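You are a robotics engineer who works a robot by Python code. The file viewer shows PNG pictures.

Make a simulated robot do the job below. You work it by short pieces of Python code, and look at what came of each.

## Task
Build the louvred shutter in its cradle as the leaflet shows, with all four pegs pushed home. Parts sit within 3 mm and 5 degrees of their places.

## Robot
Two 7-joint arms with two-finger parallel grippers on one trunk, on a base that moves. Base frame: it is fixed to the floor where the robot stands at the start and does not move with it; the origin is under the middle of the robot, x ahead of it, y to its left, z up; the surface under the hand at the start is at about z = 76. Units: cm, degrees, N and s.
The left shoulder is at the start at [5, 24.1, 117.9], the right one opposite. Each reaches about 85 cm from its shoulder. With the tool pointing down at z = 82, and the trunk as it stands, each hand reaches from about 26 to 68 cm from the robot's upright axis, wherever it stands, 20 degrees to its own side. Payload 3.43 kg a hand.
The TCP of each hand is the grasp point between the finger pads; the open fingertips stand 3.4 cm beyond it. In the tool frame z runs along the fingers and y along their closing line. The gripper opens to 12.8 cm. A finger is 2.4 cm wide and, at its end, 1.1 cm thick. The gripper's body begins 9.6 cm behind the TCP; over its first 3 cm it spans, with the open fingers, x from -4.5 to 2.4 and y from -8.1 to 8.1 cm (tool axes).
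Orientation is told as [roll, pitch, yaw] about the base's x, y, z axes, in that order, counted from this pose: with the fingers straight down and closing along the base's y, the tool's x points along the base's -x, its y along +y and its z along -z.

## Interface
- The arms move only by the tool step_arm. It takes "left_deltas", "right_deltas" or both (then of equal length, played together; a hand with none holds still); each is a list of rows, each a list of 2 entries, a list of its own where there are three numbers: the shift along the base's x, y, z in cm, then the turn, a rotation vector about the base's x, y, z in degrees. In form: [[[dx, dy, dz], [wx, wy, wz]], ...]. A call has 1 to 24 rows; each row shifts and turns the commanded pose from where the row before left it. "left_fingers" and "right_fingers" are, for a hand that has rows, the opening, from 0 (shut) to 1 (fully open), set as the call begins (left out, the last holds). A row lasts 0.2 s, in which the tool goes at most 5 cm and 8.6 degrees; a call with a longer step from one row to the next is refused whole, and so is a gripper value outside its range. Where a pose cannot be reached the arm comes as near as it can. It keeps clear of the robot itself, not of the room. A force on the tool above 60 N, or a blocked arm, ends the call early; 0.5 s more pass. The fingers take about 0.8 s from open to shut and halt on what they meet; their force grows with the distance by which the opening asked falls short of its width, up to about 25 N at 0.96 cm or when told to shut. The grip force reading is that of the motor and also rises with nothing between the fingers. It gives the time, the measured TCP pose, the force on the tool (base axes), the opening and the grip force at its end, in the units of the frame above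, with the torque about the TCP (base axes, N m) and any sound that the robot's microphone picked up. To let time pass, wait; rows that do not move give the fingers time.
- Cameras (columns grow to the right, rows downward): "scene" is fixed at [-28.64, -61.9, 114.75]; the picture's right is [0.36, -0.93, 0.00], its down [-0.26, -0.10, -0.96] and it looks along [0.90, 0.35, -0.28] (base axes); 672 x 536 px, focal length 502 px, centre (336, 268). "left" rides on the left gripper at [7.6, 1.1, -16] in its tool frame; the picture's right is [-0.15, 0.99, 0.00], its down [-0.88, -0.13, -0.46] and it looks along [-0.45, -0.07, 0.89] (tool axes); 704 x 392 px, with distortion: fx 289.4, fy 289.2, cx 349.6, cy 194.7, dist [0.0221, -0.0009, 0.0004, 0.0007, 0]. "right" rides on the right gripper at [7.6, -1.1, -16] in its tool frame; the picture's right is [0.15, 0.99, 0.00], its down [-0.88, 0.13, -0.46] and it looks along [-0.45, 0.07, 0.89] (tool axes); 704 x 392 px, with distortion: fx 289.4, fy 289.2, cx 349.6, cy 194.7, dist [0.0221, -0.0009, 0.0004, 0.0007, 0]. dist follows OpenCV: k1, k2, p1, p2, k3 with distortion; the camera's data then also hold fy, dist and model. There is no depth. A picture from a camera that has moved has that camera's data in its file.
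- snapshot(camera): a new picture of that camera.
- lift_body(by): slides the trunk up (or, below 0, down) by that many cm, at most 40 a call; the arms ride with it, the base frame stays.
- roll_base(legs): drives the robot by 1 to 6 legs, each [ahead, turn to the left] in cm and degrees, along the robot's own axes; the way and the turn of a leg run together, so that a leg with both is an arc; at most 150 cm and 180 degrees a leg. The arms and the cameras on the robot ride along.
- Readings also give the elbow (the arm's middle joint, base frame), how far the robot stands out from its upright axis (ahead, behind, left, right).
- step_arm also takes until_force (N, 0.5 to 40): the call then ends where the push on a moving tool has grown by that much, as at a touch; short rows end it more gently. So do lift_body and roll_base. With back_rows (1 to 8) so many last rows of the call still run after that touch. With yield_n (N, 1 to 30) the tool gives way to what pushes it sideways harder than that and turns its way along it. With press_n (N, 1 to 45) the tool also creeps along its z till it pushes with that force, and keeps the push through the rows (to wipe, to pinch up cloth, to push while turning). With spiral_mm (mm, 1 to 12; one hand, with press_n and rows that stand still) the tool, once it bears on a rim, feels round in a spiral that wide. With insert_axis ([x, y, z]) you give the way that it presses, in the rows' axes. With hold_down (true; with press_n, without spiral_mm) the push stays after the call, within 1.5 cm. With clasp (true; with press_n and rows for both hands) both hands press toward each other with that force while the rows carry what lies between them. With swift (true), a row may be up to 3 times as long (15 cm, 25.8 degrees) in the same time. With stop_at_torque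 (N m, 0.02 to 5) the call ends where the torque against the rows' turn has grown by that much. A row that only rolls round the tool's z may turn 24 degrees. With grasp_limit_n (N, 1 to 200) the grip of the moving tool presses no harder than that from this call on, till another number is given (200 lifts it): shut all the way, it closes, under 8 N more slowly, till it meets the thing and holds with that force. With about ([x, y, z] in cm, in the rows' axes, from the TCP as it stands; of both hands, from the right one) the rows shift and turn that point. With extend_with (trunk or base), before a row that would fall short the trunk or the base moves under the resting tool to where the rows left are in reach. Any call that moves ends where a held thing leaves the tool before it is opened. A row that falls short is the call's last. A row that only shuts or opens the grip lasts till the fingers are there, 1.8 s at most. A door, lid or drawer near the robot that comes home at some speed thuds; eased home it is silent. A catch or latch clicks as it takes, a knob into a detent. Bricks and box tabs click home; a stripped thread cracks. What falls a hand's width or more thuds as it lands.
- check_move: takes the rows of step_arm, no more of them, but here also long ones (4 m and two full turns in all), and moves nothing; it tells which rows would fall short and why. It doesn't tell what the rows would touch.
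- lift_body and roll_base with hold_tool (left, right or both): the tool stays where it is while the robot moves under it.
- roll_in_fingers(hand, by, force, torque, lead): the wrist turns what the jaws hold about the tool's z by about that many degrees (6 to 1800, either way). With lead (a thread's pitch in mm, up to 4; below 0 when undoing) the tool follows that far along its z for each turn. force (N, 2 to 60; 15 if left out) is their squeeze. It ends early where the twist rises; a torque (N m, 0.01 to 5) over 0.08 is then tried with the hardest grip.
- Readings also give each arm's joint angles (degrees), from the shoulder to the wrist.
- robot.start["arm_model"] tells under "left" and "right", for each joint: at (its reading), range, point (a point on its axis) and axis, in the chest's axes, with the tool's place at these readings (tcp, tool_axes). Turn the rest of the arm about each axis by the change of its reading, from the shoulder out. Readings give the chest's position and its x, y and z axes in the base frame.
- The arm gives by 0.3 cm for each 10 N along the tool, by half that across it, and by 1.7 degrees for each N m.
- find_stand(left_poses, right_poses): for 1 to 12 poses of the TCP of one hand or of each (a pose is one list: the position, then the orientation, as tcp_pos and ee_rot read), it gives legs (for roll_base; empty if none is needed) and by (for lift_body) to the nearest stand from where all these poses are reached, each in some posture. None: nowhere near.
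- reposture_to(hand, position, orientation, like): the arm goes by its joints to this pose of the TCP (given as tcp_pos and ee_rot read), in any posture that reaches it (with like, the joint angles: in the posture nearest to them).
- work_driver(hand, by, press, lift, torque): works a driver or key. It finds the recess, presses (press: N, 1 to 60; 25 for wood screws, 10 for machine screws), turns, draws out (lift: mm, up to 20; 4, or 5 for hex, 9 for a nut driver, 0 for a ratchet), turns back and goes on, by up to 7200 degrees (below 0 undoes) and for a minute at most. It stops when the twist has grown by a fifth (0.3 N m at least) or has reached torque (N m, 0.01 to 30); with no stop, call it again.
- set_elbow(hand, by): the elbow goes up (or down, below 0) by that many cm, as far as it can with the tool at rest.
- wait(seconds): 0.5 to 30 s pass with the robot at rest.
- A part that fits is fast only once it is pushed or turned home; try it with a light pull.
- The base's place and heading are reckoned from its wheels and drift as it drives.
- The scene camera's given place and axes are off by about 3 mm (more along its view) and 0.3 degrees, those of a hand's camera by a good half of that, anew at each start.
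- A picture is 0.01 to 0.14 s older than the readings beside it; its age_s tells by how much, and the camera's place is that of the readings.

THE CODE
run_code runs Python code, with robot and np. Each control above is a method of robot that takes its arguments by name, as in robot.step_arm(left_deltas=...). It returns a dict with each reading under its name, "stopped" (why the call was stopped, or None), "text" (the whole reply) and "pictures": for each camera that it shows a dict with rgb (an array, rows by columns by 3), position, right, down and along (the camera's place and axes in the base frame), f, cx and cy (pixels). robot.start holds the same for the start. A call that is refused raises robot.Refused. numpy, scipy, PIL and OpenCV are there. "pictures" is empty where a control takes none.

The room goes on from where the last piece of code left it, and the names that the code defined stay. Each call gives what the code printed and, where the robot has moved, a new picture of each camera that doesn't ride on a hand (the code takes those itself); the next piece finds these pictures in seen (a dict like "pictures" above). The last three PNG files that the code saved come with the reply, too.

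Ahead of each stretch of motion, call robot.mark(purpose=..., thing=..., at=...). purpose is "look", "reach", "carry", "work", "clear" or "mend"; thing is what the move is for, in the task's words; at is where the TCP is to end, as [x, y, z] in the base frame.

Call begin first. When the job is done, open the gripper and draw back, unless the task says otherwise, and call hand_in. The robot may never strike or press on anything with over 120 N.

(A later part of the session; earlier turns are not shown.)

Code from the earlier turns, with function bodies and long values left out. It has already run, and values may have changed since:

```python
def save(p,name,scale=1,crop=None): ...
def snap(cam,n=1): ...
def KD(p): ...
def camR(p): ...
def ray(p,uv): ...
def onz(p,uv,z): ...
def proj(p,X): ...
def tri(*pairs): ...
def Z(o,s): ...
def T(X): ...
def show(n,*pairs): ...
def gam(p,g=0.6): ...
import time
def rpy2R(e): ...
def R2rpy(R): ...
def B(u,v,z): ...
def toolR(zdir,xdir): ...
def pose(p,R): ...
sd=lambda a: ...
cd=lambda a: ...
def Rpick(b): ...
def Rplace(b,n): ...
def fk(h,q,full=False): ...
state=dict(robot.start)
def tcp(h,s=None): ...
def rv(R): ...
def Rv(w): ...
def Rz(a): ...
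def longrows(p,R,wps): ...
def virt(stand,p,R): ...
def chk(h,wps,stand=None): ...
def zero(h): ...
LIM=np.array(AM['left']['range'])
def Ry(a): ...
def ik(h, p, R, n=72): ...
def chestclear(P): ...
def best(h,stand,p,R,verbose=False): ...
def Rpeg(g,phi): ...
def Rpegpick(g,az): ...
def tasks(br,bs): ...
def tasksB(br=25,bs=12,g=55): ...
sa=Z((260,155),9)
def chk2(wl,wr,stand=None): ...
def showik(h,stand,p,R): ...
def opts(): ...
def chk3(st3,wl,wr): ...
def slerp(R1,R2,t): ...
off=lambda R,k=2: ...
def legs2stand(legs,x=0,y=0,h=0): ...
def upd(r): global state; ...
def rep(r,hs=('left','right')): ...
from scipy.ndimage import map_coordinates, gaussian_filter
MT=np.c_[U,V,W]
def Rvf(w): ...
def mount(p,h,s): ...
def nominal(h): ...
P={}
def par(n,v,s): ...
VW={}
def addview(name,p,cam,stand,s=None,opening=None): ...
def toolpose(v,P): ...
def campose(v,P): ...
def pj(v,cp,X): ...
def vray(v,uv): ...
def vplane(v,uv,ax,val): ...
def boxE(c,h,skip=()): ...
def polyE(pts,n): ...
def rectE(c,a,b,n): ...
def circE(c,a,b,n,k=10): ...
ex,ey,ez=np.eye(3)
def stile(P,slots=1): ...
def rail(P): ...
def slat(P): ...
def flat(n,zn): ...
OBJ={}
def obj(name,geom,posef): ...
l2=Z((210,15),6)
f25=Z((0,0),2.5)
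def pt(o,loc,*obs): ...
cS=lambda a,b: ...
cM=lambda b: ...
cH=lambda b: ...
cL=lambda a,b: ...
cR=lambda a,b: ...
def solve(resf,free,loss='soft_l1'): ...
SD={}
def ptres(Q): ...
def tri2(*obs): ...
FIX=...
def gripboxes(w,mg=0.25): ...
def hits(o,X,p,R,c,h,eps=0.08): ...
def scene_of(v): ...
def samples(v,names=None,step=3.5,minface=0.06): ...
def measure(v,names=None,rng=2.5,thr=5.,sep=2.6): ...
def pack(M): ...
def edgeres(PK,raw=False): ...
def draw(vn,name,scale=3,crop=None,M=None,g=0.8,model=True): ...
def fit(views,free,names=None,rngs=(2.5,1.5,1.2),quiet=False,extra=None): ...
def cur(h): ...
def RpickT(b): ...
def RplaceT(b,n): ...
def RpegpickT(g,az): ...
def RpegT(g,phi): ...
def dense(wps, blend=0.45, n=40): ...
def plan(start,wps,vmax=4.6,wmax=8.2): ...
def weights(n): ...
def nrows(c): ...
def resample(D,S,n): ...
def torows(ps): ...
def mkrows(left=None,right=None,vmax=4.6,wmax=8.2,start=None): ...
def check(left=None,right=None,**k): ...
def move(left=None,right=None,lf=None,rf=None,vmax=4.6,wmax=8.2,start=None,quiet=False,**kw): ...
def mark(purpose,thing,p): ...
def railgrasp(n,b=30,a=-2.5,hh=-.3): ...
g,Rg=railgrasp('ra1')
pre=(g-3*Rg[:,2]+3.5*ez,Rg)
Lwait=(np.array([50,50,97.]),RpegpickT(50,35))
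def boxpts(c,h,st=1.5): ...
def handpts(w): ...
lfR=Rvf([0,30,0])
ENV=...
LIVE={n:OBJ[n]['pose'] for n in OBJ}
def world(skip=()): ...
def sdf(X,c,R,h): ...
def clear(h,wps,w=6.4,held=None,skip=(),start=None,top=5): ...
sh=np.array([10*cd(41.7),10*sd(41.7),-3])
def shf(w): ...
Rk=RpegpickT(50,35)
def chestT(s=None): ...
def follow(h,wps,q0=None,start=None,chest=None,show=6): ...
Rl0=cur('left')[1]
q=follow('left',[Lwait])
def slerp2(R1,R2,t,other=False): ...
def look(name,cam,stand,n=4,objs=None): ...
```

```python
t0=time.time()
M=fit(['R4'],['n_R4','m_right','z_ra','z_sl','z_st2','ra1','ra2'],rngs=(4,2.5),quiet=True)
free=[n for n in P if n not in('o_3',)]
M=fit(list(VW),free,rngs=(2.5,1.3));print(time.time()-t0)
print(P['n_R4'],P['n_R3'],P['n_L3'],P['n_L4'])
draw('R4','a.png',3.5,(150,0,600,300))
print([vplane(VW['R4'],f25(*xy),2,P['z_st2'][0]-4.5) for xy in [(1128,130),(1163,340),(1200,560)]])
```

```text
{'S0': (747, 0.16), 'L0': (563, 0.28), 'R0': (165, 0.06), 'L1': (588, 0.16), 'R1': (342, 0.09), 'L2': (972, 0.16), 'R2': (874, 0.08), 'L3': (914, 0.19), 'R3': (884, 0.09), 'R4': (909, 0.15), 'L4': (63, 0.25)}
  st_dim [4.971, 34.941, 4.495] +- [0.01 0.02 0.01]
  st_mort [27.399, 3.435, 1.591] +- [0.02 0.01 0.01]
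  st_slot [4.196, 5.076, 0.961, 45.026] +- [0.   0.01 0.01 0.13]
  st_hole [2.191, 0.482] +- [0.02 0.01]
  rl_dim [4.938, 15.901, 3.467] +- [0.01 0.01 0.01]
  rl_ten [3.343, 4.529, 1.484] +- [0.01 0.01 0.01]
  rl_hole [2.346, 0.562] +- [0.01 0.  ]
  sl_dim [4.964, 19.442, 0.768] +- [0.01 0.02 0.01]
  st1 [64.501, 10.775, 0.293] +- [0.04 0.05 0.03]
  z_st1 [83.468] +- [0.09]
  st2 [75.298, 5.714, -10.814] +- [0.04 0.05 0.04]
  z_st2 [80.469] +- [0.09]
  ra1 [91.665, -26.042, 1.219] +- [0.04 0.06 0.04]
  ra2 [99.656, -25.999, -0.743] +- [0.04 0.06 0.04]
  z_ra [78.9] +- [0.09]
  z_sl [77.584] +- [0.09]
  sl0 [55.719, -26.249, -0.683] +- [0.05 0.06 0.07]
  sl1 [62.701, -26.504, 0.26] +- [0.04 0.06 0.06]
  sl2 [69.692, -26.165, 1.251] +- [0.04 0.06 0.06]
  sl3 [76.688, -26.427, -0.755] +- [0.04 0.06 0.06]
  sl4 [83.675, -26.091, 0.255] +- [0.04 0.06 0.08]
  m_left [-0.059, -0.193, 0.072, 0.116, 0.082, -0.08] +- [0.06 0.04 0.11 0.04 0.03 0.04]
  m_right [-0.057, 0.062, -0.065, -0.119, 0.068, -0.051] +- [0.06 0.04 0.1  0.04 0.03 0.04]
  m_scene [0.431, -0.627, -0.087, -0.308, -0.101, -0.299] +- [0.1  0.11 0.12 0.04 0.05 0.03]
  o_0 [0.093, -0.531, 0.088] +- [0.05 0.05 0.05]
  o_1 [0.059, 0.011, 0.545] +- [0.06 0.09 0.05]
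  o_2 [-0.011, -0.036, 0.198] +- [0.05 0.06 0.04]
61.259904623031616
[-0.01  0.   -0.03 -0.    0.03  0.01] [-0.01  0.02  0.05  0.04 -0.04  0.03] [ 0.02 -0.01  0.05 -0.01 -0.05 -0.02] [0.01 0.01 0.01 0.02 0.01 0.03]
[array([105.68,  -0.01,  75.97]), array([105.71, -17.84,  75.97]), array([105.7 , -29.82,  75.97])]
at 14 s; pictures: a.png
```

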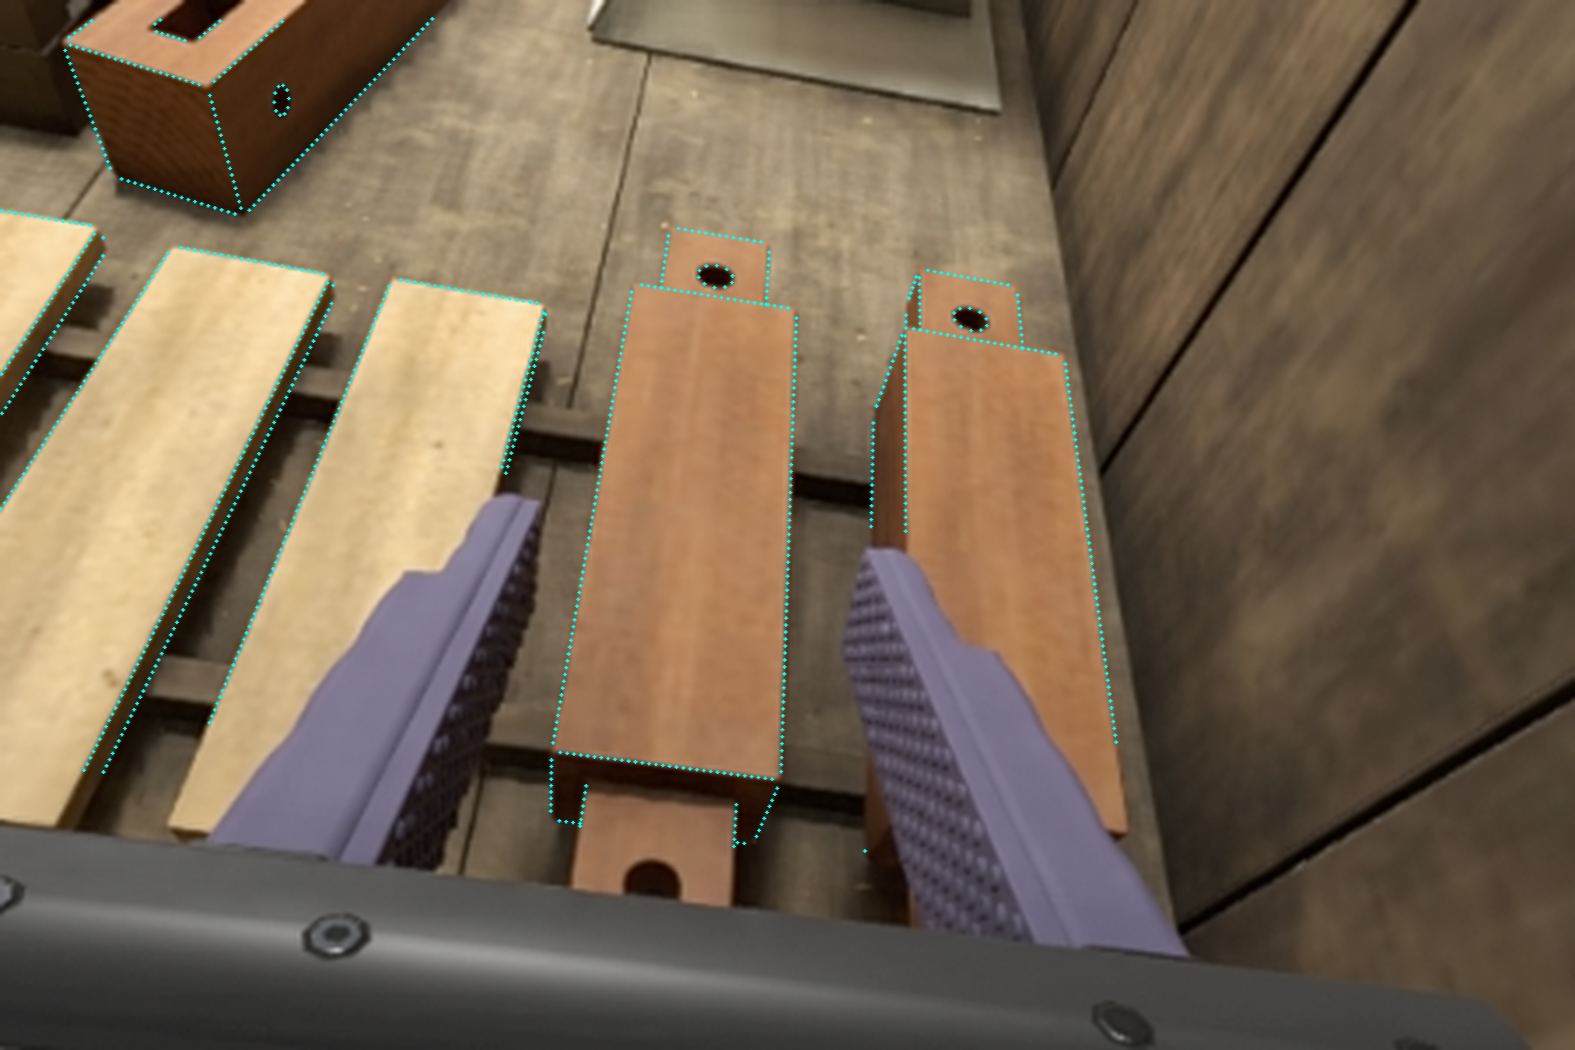

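```python
ZR=[[[0,0,0],[0,0,0]]]
def grip(h,f,n=1,**kw):
    r=upd(robot.step_arm(**{h+'_deltas':ZR*n,h+'_fingers':float(f)},**kw));rep(r,[h]);return r
g,Rg=railgrasp('ra1')
print(clear('right',[(g,Rg)],6.4))
mark('reach','rail',g)
r=move(right=[(g,Rg)],vmax=2.5)
r=grip('right',0)
print(cur('right')[0]-g,rv(cur('right')[1]@Rg.T))
# the held part as an object fixed to the tool
def hold(name,geom,h,p,R,sig=(.15,.05,.15,.3,1.,.3)):
    tp,tR=cur(h);rel=(tR.T@(p-tp),tR.T@R);par('h_'+name,np.zeros(6),sig)
    def relp(Q): d=Q['h_'+name];return rel[0]+d[:3],Rvf(d[3:])@rel[1]
    def posef(Q,v=None):
        a,Ra=relp(Q);tp,tR=toolpose(v,Q) if (v is not None and v['cam']==h) else (toolpose(VW[v['mate']],Q) if v is not None and 'mate' in v else cur(h))
        return tp+tR@a,tR@Ra
    OBJ[name]=dict(geom=geom,pose=posef,rel=relp,hand=h);LIVE[name]=posef
hold('hr1',rail,'right',*OBJ['ra1']['pose'](P));del LIVE['ra1']
look('R5','right',3)
M=fit(['R5'],['n_R5','h_hr1'],rngs=(2.5,1.3));print(OBJ['hr1']['rel'](P))
draw('R5','a.png',3.5,(150,0,600,300))
```

```text
[(0.35, ('fing', 'ra2.0'), 0.83), (0.7, ('fing', 'ra1.0'), 0.42), (1.26, ('fing', 'sl4.0'), 1.0), (1.34, ('fing', 'ra2.1'), 1.0), (1.61, ('fing', 'table'), 1.0)]
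right rows 4 err [-0.04 -0.11 -0.15] [-0.   -0.    0.18]
t 15.3 stopped None base [21.91, -23.72, 17.4] chest [21.51, -23.57, 118.18]
  right uvz [ 91.74 -31.6   80.15] rot [0.0, 60.0, -113.0] F [-0.26  0.32  0.2 ] M [0.04 0.02 0.03] open 6.46 gf 0.1 q [-15.4, 52.5, 28.6, 53.8, -65.1, 88.1, -105.0]
   {"right joints allow a turn about the tool's z of": [300.0, -70.0]}
t 16.2 stopped None base [21.91, -23.72, 17.4] chest [21.51, -23.57, 118.18]
  right uvz [ 91.76 -31.58  80.15] rot [0.0, 60.0, -113.0] F [-0.51 -0.56  0.  ] M [ 0.04  0.02 -0.01] open 4.99 gf 25.0 q [-15.3, 52.5, 28.5, 53.8, -65.2, 88.1, -105.0]
   {"right joints allow a turn about the tool's z of": [300.0, -70.0]}
[-0.02 -0.1  -0.15] [-0.   -0.    0.18]
{'R5': (872, 0.17)}
  h_hr1 [-0.035, 0.016, 0.136, 0.017, 0.417, -0.485] +- [0.01 0.01 0.03 0.11 0.08 0.18]
(array([1.65, 0.05, 5.56]), array([[ 0.01,  0.51,  0.86],
       [ 1.  , -0.  , -0.01],
       [-0.  ,  0.86, -0.51]]))
at 16 s; pictures: scene, a.png
```

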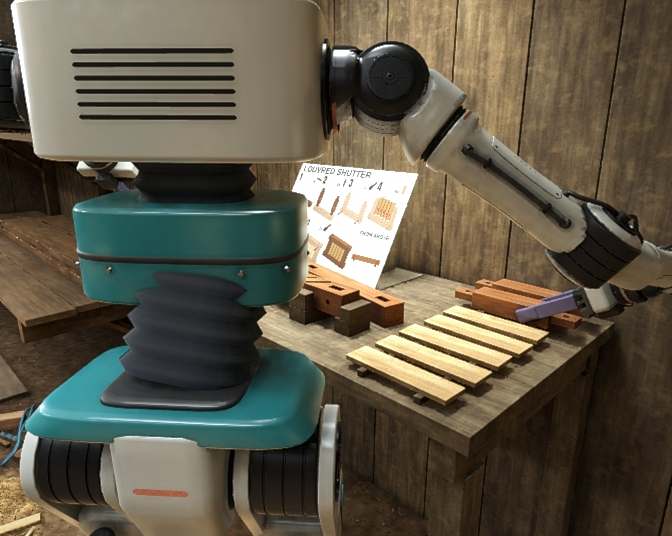

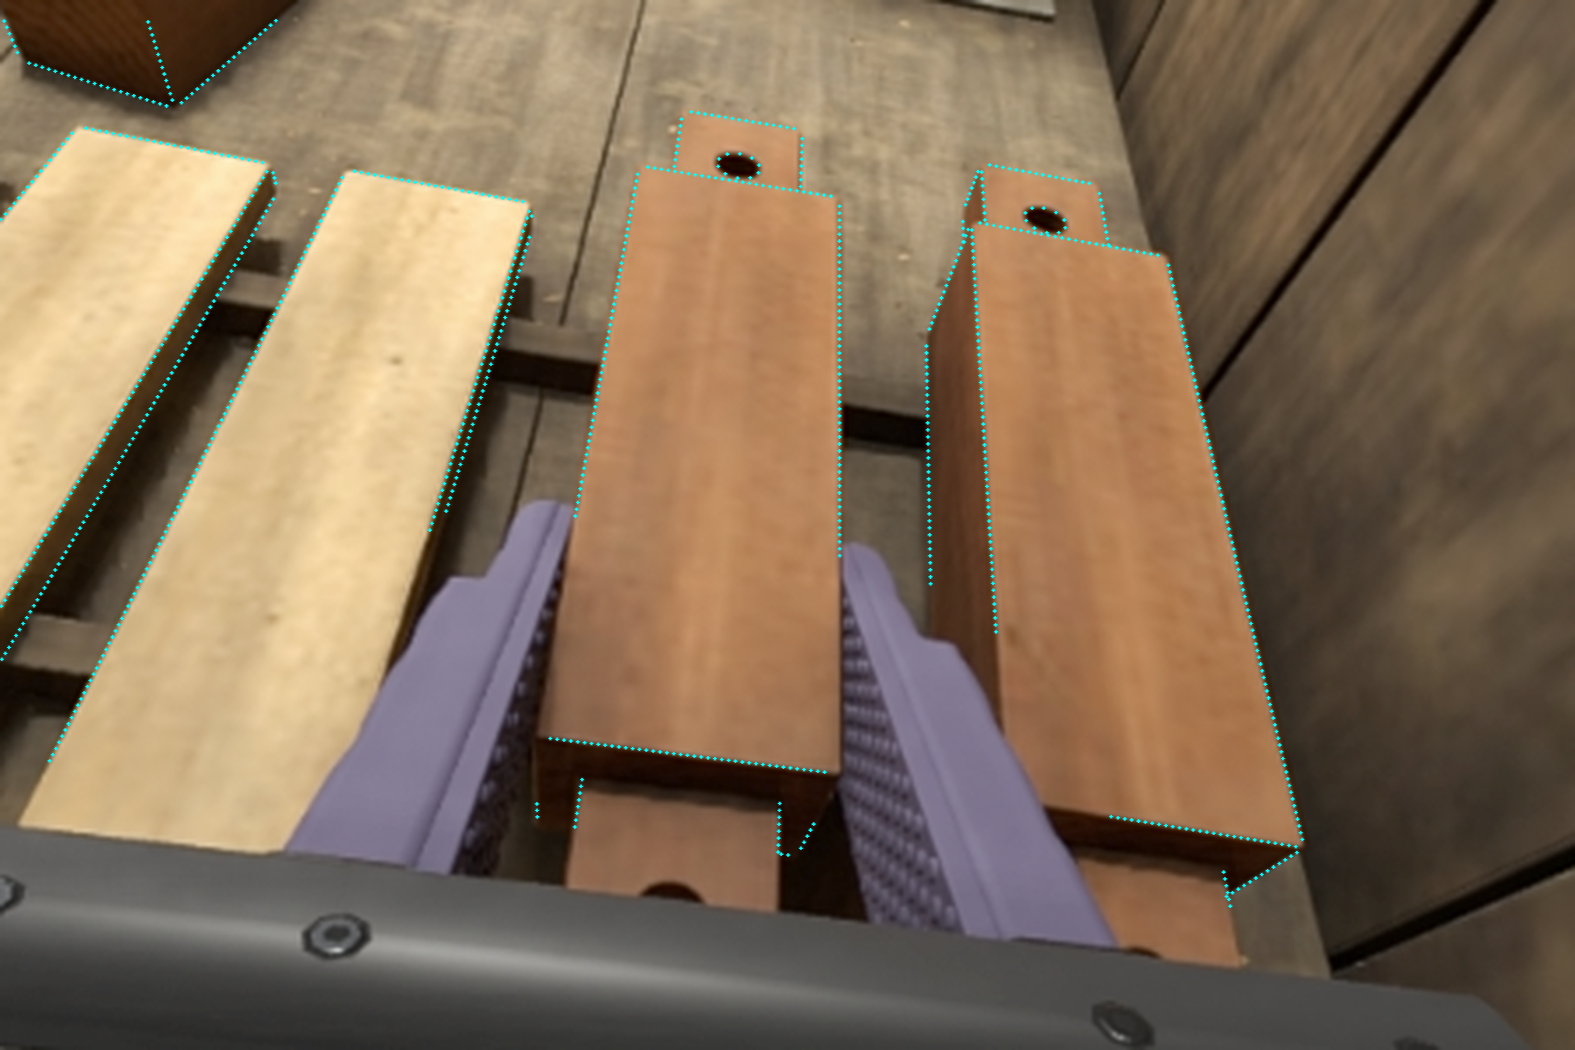

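```python
_measure=measure
def measure(v,names=None,rng=2.5,thr=5.,sep=2.6):
    M=_measure(v,names,rng,thr,sep);out=[];g=v['img']@[.3,.59,.11]
    for m in M:
        q=np.array([m[4]+1.5*m[5],m[4]-1.5*m[5]]);a,b=map_coordinates(g,[q[:,1]-.5,q[:,0]-.5],order=1,mode='nearest')
        out.append(m+((a-b)/(a+b+10),))
    return out
def pack(M):
    grp={}
    for m in M: grp.setdefault((m[0],m[1]),[]).append(m)
    out=[]
    for (vn,o),ms in grp.items():
        ei=np.array([m[2] for m in ms]);cnt=np.bincount(ei)[ei]
        out.append((vn,o,ei,np.array([m[3] for m in ms]),np.array([m[4] for m in ms]),np.array([m[5] for m in ms]),np.array([m[6] for m in ms])*np.minimum(1,np.sqrt(4/cnt))*(0.5 if vn[0]=='S' else 1),np.array([m[7] for m in ms])))
    return out
def edgeres(PK,raw=False):
    def f(Q):
        cps={};Gs={};out=[]
        for vn,o,ei,t,uv,nm,w,ct in PK:
            v=VW[vn]
            if vn not in cps: cps[vn]=campose(v,Q)
            gf=OBJ[o]['geom']
            if gf not in Gs: Gs[gf]=geomc(gf,Q)
            a,b=Gs[gf];p,R=OBJ[o]['pose'](Q,v);X=p+(a[ei]+(b[ei]-a[ei])*t[:,None])@R.T
            e=((pj(v,cps[vn],X)-uv)*nm).sum(1)+Q['b_'+v['cam']][0]*ct;out.append(e if raw else e*w/0.25)
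        return out if raw else np.concatenate(out)
    return f
DIMS=['st_dim','st_mort','st_slot','st_hole','rl_dim','rl_ten','rl_hole','sl_dim'];GC={}
def geomc(gf,Q):
    k=(gf,np.concatenate([Q[n] for n in DIMS]).tobytes())
    if k not in GC:
        if len(GC)>400: GC.clear()
        E=gf(Q)[0];GC[k]=(np.array([e[0] for e in E]),np.array([e[1] for e in E]))
    return GC[k]
for c in('left','right','scene'): par('b_'+c,0,.6)
t0=time.time()
free=[n for n in P if n not in('o_3',)]
M=fit(list(VW),free,rngs=(1.3,));print(time.time()-t0)
```

```text
{'S0': (747, 0.1), 'L0': (562, 0.09), 'R0': (164, 0.05), 'L1': (588, 0.09), 'R1': (340, 0.08), 'L2': (972, 0.09), 'R2': (837, 0.07), 'L3': (920, 0.08), 'R3': (882, 0.07), 'R4': (908, 0.09), 'L4': (62, 0.09), 'R5': (871, 0.08)}
  st_dim [4.946, 34.909, 4.549] +- [0.01 0.02 0.01]
  st_mort [27.384, 3.539, 1.692] +- [0.02 0.01 0.01]
  st_slot [4.197, 5.152, 1.033, 45.017] +- [0.   0.01 0.01 0.12]
  st_hole [2.217, 0.511] +- [0.02 0.01]
  rl_dim [4.902, 15.882, 3.465] +- [0.01 0.01 0.01]
  rl_ten [3.311, 4.532, 1.47] +- [0.01 0.01 0.01]
  rl_hole [2.352, 0.598] +- [0.01 0.  ]
  sl_dim [4.918, 19.402, 0.785] +- [0.01 0.01 0.01]
  st1 [64.48, 10.777, 0.262] +- [0.03 0.04 0.03]
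  z_st1 [83.502] +- [0.07]
  st2 [75.263, 5.714, -10.817] +- [0.03 0.04 0.03]
  z_st2 [80.509] +- [0.07]
  ra1 [91.628, -26.047, 1.214] +- [0.03 0.05 0.04]
  ra2 [99.614, -26.008, -0.705] +- [0.03 0.05 0.04]
  z_ra [78.951] +- [0.07]
  z_sl [77.608] +- [0.07]
  sl0 [55.667, -26.239, -0.743] +- [0.04 0.05 0.07]
  sl1 [62.653, -26.501, 0.242] +- [0.03 0.05 0.06]
  sl2 [69.645, -26.168, 1.255] +- [0.03 0.05 0.05]
  sl3 [76.647, -26.432, -0.743] +- [0.03 0.05 0.05]
  sl4 [83.634, -26.098, 0.276] +- [0.03 0.05 0.06]
  m_left [-0.048, -0.162, 0.067, 0.094, 0.057, -0.082] +- [0.05 0.03 0.08 0.04 0.03 0.03]
  m_right [-0.006, 0.066, -0.09, -0.156, 0.057, -0.03] +- [0.05 0.03 0.08 0.03 0.03 0.03]
  m_scene [0.32, -0.588, -0.121, -0.272, -0.056, -0.325] +- [0.09 0.1  0.11 0.04 0.05 0.03]
  o_0 [0.082, -0.498, 0.052] +- [0.05 0.05 0.05]
  o_1 [0.009, -0.001, 0.538] +- [0.06 0.08 0.05]
  o_2 [-0.039, -0.023, 0.193] +- [0.04 0.06 0.04]
  h_hr1 [0.029, 0.013, 0.039, 0.019, 0.248, -0.47] +- [0.05 0.03 0.08 0.11 0.09 0.17]
  b_left [-0.896] +- [0.03]
  b_right [-0.217] +- [0.02]
  b_scene [-0.403] +- [0.07]
19.338145971298218
at 16 s; pictures: none, as the robot has not moved
```

```python
def railtarget(sg,lift):
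    p,R=OBJ['st1']['pose'](P)
    return p+R@np.array([0,sg*P['st_mort'][0]/2,P['rl_dim'][1]/2+lift]),R@np.c_[ey,-ez,-ex]
def toolfor(name,pR):
    a,Ra=OBJ[name]['rel'](P);Rt=pR[1]@Ra.T;return pR[0]-Rt@a,Rt
def heldpts(name):
    a,Ra=OBJ[name]['rel'](P);return a+np.vstack([boxpts(c,h,1.) for c,h in OBJ[name]['geom'](P)[1]])@Ra.T
hov=toolfor('hr1',railtarget(1,4.5+1.0));print(hov[0])
p0,R0_=cur('right')
wp=[(p0+[-.5,0,9],R0_),(np.array([86,-17,103.]),slerp(R0_,hov[1],.6)),(np.array([74,2,106.]),hov[1]),(hov[0]+[0,0,3],hov[1]),hov]
print(check(right=wp));print(clear('right',wp,5,heldpts('hr1'),('hr1',),top=8));q=follow('right',wp,show=8)
```

```text
[ 63.15  24.42 102.53]
(23, 'every row is in reach')
[(0.97, ('held', 'st1.0'), 1.0), (1.05, ('fing', 'ra2.0'), 0.0), (1.17, ('held', 'table'), 0.0), (1.46, ('fing', 'table'), 0.0), (1.91, ('fing', 'ra2.1'), 0.0), (1.98, ('fing', 'sl4.0'), 0.02), (2.73, ('held', 'ra2.0'), 0.0), (2.93, ('held', 'sl4.0'), 0.02)]
    (array([ -15.,   52.,   29.,   54.,  -66.,   89., -105.]), 26, array([ 64., -48., 100.]))
    (array([-29.,  56.,  46.,  82., -69.,  89., -90.]), 26, array([ 62., -51., 103.]))
    (array([-32.,  64.,  49., 100., -77.,  88., -85.]), 27, array([ 64., -52., 107.]))
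    (array([-46.,  83.,  60., 117., -83.,  83., -79.]), 20, array([ 69., -51., 116.]))
    (array([-28., 109.,  38., 126., -85.,  77., -68.]), 38, array([ 73., -44., 127.]))
    (array([-48., 148.,  61., 121., -85.,  83., -54.]), -1, array([ 74., -24., 136.]))
    (array([-56., 173.,  68.,  99., -83.,  88., -54.]), -26, array([ 70., -11., 135.]))
    (array([-65., 194.,  68.,  71., -83.,  89., -58.]), -47, array([ 63.,  -2., 130.]))
at 16 s; pictures: scene
```

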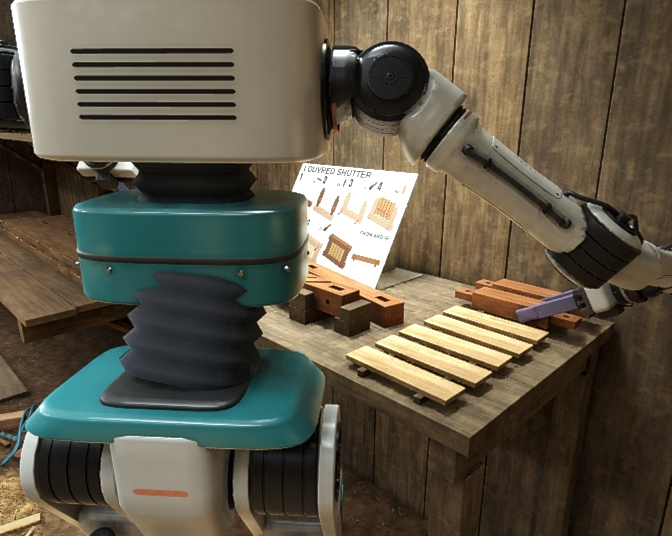

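```python
for mid in [[(np.array([88,-15,98.]),.55),(np.array([80,6,105.]),.95)],[(np.array([87,-12,96.]),.45),(np.array([78,9,103.]),.85)],[(np.array([84,-8,96.]),.4),(np.array([74,13,103.]),.8)]]:
    wp=[(p0+[-.5,1,8],R0_)]+[(a,slerp(R0_,hov[1],t)) for a,t in mid]+[(hov[0]+[0,0,3],hov[1]),hov]
    print(check(right=wp));print(clear('right',wp,5,heldpts('hr1'),('hr1','ra2','sl4','table'),top=5));q=follow('right',wp,show=8)
```

```text
(23, 'every row is in reach')
[(0.97, ('held', 'st1.0'), 1.0), (1.17, ('held', 'table'), 0.0), (1.46, ('fing', 'table'), 0.0), (3.54, ('held', 'cr1'), 1.0), (3.54, ('held', 'cr3'), 1.0)]
    (array([ -15.,   52.,   29.,   54.,  -66.,   89., -105.]), 26, array([ 64., -48., 100.]))
    (array([-25.,  54.,  41.,  78., -69.,  87., -91.]), 28, array([ 62., -51., 102.]))
    (array([-32.,  68.,  40., 100., -77.,  79., -86.]), 34, array([ 66., -52., 109.]))
    (array([-31.,  88.,  34., 112., -83.,  73., -78.]), 35, array([ 71., -49., 117.]))
    (array([-36., 121.,  34., 118., -83.,  63., -67.]), 26, array([ 75., -39., 131.]))
    (array([-50., 148.,  56., 110., -86.,  75., -60.]), -1, array([ 75., -24., 135.]))
    (array([-58., 178.,  67.,  88., -82.,  86., -58.]), -31, array([ 69.,  -9., 134.]))
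    (array([-65., 194.,  68.,  71., -83.,  89., -58.]), -47, array([ 63.,  -2., 130.]))
(21, 'every row is in reach')
[(0.97, ('held', 'st1.0'), 1.0), (1.17, ('held', 'table'), 0.0), (1.46, ('fing', 'table'), 0.0), (2.58, ('held', 'st2.0'), 0.56), (3.54, ('held', 'cr1'), 1.0)]
    (array([ -15.,   52.,   29.,   54.,  -66.,   89., -105.]), 26, array([ 64., -48., 100.]))
    (array([-25.,  53.,  41.,  80., -70.,  87., -89.]), 28, array([ 62., -50., 102.]))
    (array([-23.,  63.,  34., 101., -79.,  80., -81.]), 35, array([ 65., -51., 106.]))
    (array([-25.,  99.,  19., 113., -75.,  57., -72.]), 41, array([ 72., -47., 122.]))
    (array([-37., 126.,  29., 116., -76.,  50., -61.]), 21, array([ 75., -37., 132.]))
    (array([-49., 152.,  51., 107., -79.,  65., -54.]), -5, array([ 74., -22., 136.]))
    (array([-58., 176.,  65.,  89., -80.,  82., -55.]), -29, array([ 69., -10., 134.]))
    (array([-65., 194.,  68.,  71., -83.,  89., -58.]), -47, array([ 63.,  -2., 130.]))
(19, 'every row is in reach')
[(0.97, ('held', 'st1.0'), 1.0), (1.17, ('held', 'table'), 0.0), (1.46, ('fing', 'table'), 0.0), (3.17, ('held', 'cr3'), 0.76), (3.28, ('held', 'st2.0'), 0.55)]
    (array([ -15.,   52.,   29.,   54.,  -66.,   89., -105.]), 26, array([ 64., -48., 100.]))
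    (array([-25.,  52.,  41.,  81., -70.,  86., -88.]), 29, array([ 61., -50., 101.]))
    (array([-23.,  58.,  35., 102., -79.,  80., -77.]), 35, array([ 64., -50., 103.]))
    (array([ 13.,  68.,  -3., 116., -94.,  80., -61.]), 35, array([ 72., -46., 107.]))
    (array([  49.,   53.,  -34.,  118., -107.,   98.,  -53.]), 17, array([ 77., -35., 107.]))
    (array([  82.,   31.,  -68.,  106., -110.,  106.,  -49.]), 9, array([ 79., -20., 115.]))
    (array([  99.,   10.,  -87.,   90., -103.,  104.,  -52.]), 11, array([ 74.,  -9., 123.]))
    (array([ 107.,  -12., -102.,   71.,  -95.,   98.,  -58.]), 11, array([ 65.,  -2., 127.]))
at 16 s; pictures: scene
```

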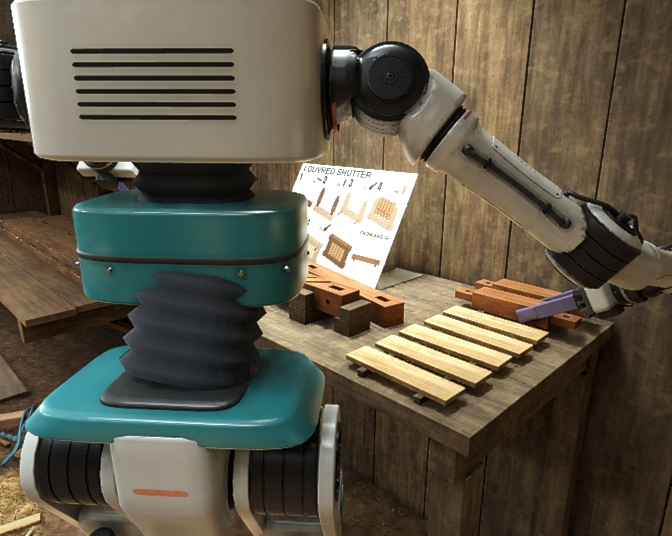

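```python
mark('carry','rail',hov[0]-[0,0,5.5])
r=move(right=wp)
look('R6','right',3);look('L6','left',3);VW['L6']['mate']='R6'
draw('R6','a.png',3.5,(150,0,600,300));draw('L6','b.png',5,(500,60,704,310))
```

```text
right rows 19 err [-0.04 -0.09  0.03] [ 0.62 -0.06 -0.06]
t 20.9 stopped None base [21.91, -23.73, 17.4] chest [21.57, -23.6, 117.73]
  right uvz [ 63.11  24.32 102.56] rot [0.8, -30.3, -25.0] F [-0.36  0.06 -2.2 ] M [-0.02  0.   -0.01] open 4.99 gf 25.1 q [104.0, -10.5, -97.0, 72.2, -99.8, 101.4, -58.2]
   {"right joints allow a turn about the tool's z of": [230.0, -110.0]}
at 21 s; pictures: scene, a.png, b.png
```

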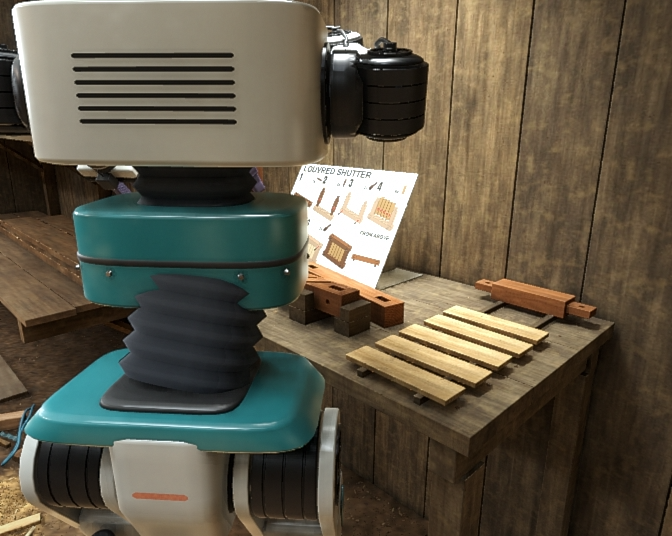

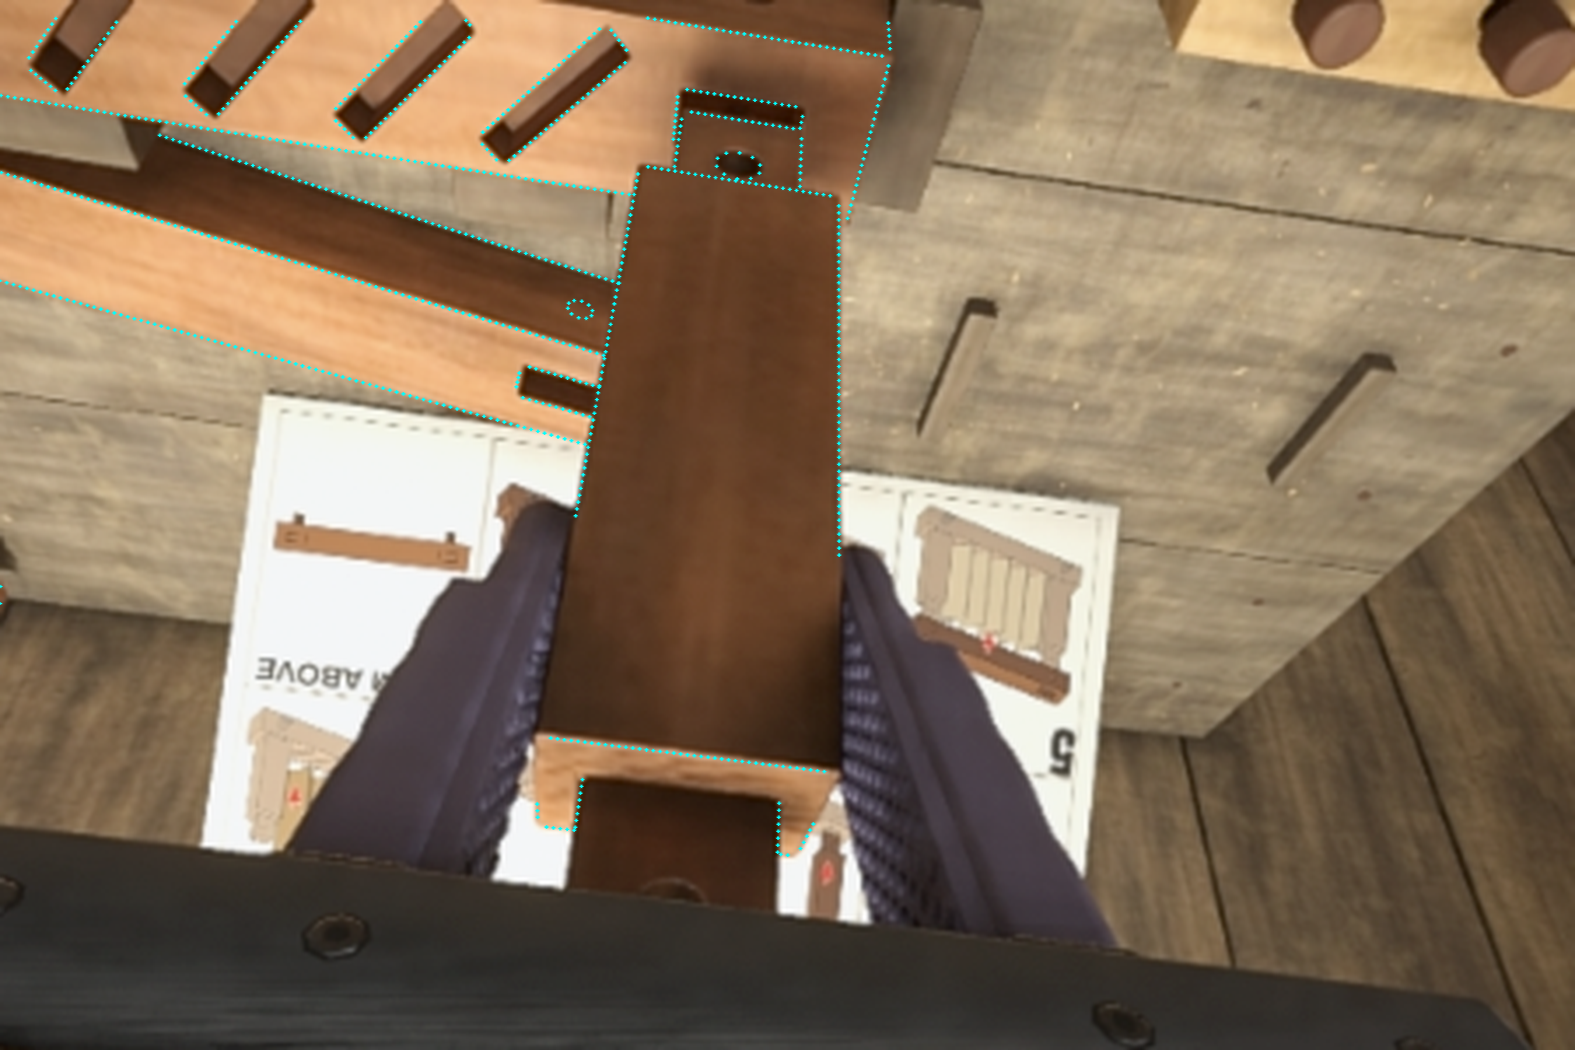

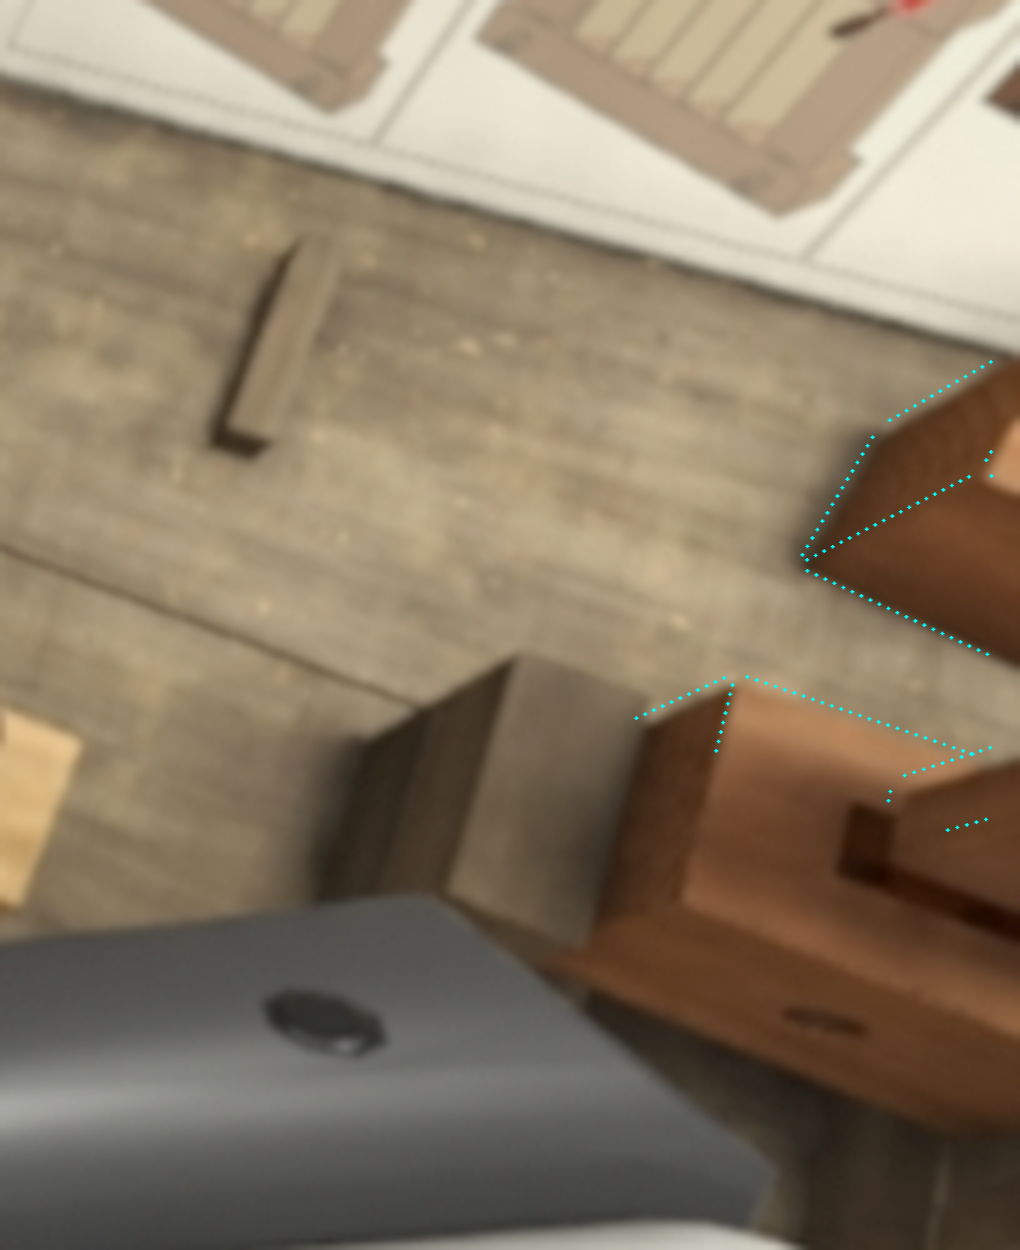

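```python
def gripboxes(w,mg=0.25):
    b=[(np.array([-1.05,0,-14.]),np.array([3.45+mg,6.5,4.4+mg])),(np.array([-.5,0,-10.5]),np.array([2.6,w/2+1.9,1.2]))]
    for s in(-1,1):
        b.append((np.array([0,s*(w/2+.6),-3.1]),np.array([1.25+mg,.6+mg,6.5+mg])))
        b.append((np.array([0,s*(w/2+.9),-4.8]),np.array([1.4+mg,.9+mg,4.9+mg])))
    return b
M=fit(['R6','L6'],['n_R6','n_L6'],rngs=(2.5,1.5),quiet=True)
free=[n for n in P if n not in('o_3',)]
M=fit(list(VW),free,rngs=(1.3,),quiet=True)
for n in ['st1','z_st1','m_left','m_right','h_hr1','n_R6','n_L6','n_R5','n_R4','st_mort','rl_ten','st_slot','sl_dim','rl_dim','st_dim']: print(n,P[n],SD[n])
def railerr(name,vn,sg):
    p,R=OBJ[name]['pose'](P,VW[vn]);pt_,Rt=railtarget(sg,0);tip=ey*(P['rl_dim'][1]/2+P['rl_ten'][1])
    return p+R@tip-(pt_+Rt@tip),rv(R@Rt.T),p+R@tip
print(railerr('hr1','R6',1))
draw('R6','a.png',9,(290,10,420,130),g=.55,model=False);draw('L6','b.png',8,(590,170,704,300),g=.7)
```

```text
st1 [64.49 10.78  0.27] [0.03 0.03 0.02]
z_st1 [83.47] [0.05]
m_left [-0.02 -0.17  0.12  0.07  0.05 -0.11] [0.04 0.03 0.06 0.03 0.03 0.03]
m_right [-0.02  0.08 -0.05 -0.15  0.04 -0.05] [0.03 0.02 0.06 0.03 0.02 0.03]
h_hr1 [ 0.09  0.   -0.07  0.11 -0.06 -0.37] [0.03 0.02 0.05 0.09 0.06 0.13]
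n_R6 [-0.02 -0.03  0.01 -0.05 -0.   -0.04] [0.03 0.03 0.03 0.03 0.03 0.03]
n_L6 [0.05 0.02 0.03 0.01 0.03 0.08] [0.03 0.03 0.03 0.04 0.04 0.04]
n_R5 [ 0.05 -0.01  0.01 -0.04  0.   -0.05] [0.03 0.03 0.02 0.03 0.03 0.03]
n_R4 [-0.04  0.01 -0.05  0.    0.02  0.02] [0.03 0.03 0.02 0.03 0.03 0.03]
st_mort [27.37  3.53  1.69] [0.02 0.01 0.01]
rl_ten [3.31 4.54 1.47] [0.01 0.01 0.01]
st_slot [ 4.19  5.14  1.03 44.96] [0.   0.01 0.01 0.1 ]
sl_dim [ 4.92 19.4   0.78] [0.01 0.01 0.01]
rl_dim [ 4.9  15.88  3.47] [0.01 0.01 0.01]
st_dim [ 4.94 34.9   4.54] [0.01 0.02 0.01]
(array([-0.05,  0.02,  5.51]), array([ 0.55, -0.33, -0.21]), array([64.37, 24.48, 84.44]))
at 21 s; pictures: a.png, b.png
```

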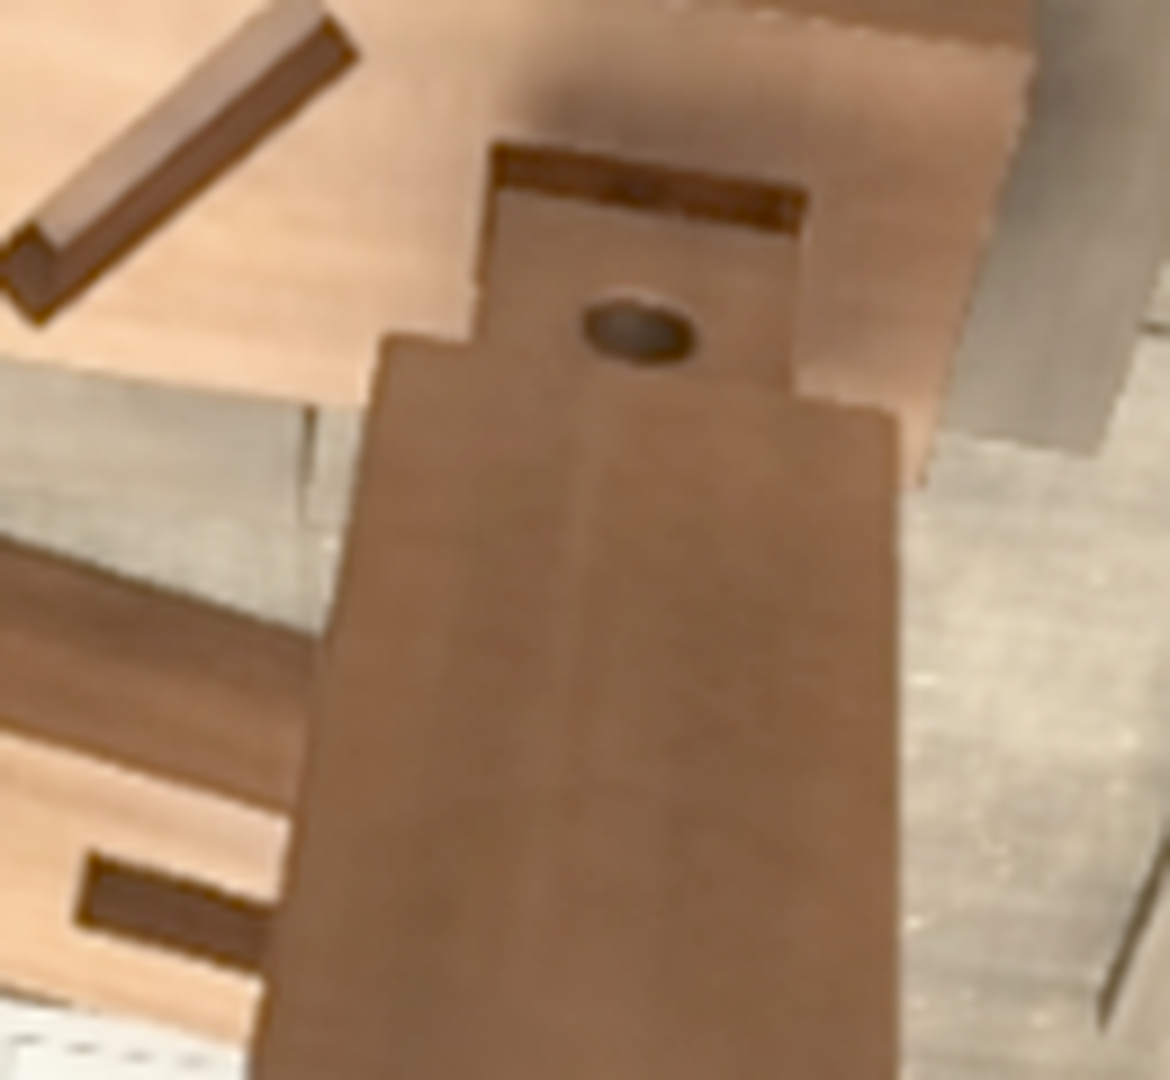

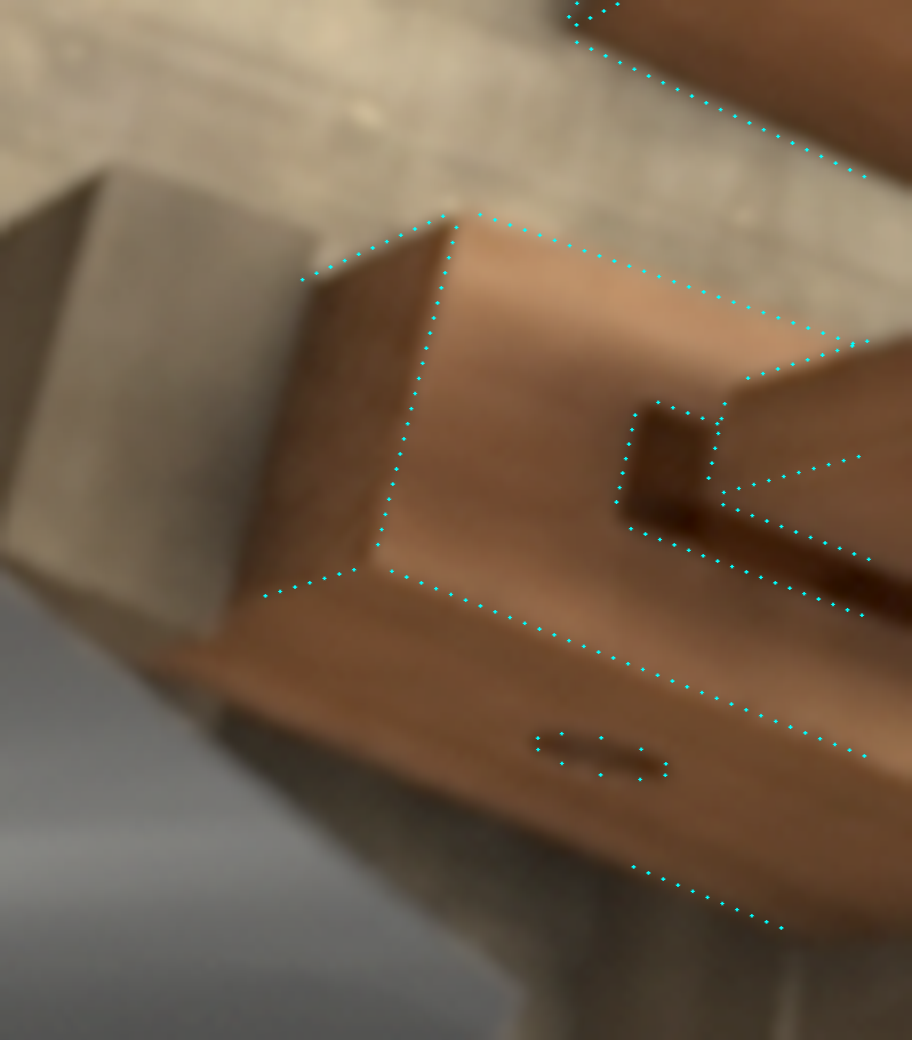

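```python
st_=toolpose(VW['R6'],P)
a=toolfor('hr1',railtarget(1,4.85));b=toolfor('hr1',railtarget(1,-0.35))
mark('carry','rail',b[0])
r=move(right=[a+(0.2,),b],vmax=0.5,wmax=0.4,start={'right':st_},until_force=10)
print(r['text'])
```

```text
right rows 14 err [0.11 0.07 0.47] [-0.18 -0.36  0.14]
t 24.1 stopped None base [21.91, -23.72, 17.4] chest [21.49, -23.65, 117.81]
  right uvz [63.4  24.49 97.06] rot [-0.1, -30.3, -24.2] F [-0.32 -1.46  6.4 ] M [-0.07  0.06  0.03] open 4.99 gf 25.1 q [98.8, -11.5, -101.3, 71.3, -102.7, 97.4, -56.9]
   {"right joints allow a turn about the tool's z of": [240.0, -110.0]}
t: 24.1
left_tcp_pos: [66.3, 24.95, 97.13]
left_ee_rot: [-0.4, 50.2, -169.7]
left_force: [0.2, -0.5, -0.7]
left_ft_torque: [-0.02, 0.0, 0.01]
left_opening: 4.44
left_grasp_force: 0.0
left_joint angles: [88.3, 73.1, -98.8, 114.4, -134.4, 43.6, 54.9]
left_elbow: [20.64, 31.75, 116.8]
right_tcp_pos: [67.85, -3.89, 97.06]
right_ee_rot: [-0.1, -30.3, -24.2]
right_force: [-0.9, -1.2, 6.4]
right_ft_torque: [-0.04, 0.08, 0.03]
right_opening: 4.99
right_grasp_force: 25.1
right_joint angles: [98.8, -11.5, -101.3, 71.3, -102.7, 97.4, -56.9]
right_elbow: [59.34, -28.45, 121.99]
right joints allow a turn about the tool's z of: [240.0, -110.0]
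trunk travel left (down, up): [-35.0, 5.1]
robot x, y, heading: [21.91, -23.72, 17.4]
stands out: [60.9, 28.0, 59.6, 30.1]
chest position: [21.49, -23.65, 117.81]
chest axes: [[0.9542, 0.2991, 0.0007], [-0.2991, 0.9542, 0.0002], [-0.0006, -0.0004, 1.0]]
at 24 s; pictures: scene
```

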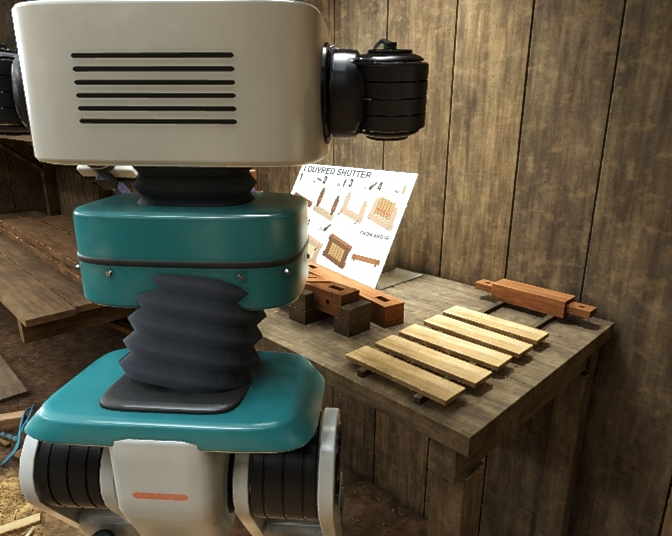

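```python
look('R7','right',3);look('L7','left',3);VW['L7']['mate']='R7'
M=fit(['R7','L7'],['n_R7','n_L7','h_hr1'],rngs=(2.5,1.5))
print(railerr('hr1','R7',1))
draw('R7','a.png',6,(250,0,460,150),g=.6);draw('L7','b.png',7,(570,150,704,310),g=.6,model=False)
```

```text
{'R7': (1031, 0.1), 'L7': (137, 0.23)}
  h_hr1 [0.135, 0.0, -0.151, 0.08, -0.302, -0.24] +- [0.01 0.01 0.02 0.11 0.08 0.14]
(array([-0.03,  0.04,  0.15]), array([-0.13, -0.49,  0.07]), array([64.4 , 24.5 , 79.08]))
at 24 s; pictures: a.png, b.png
```

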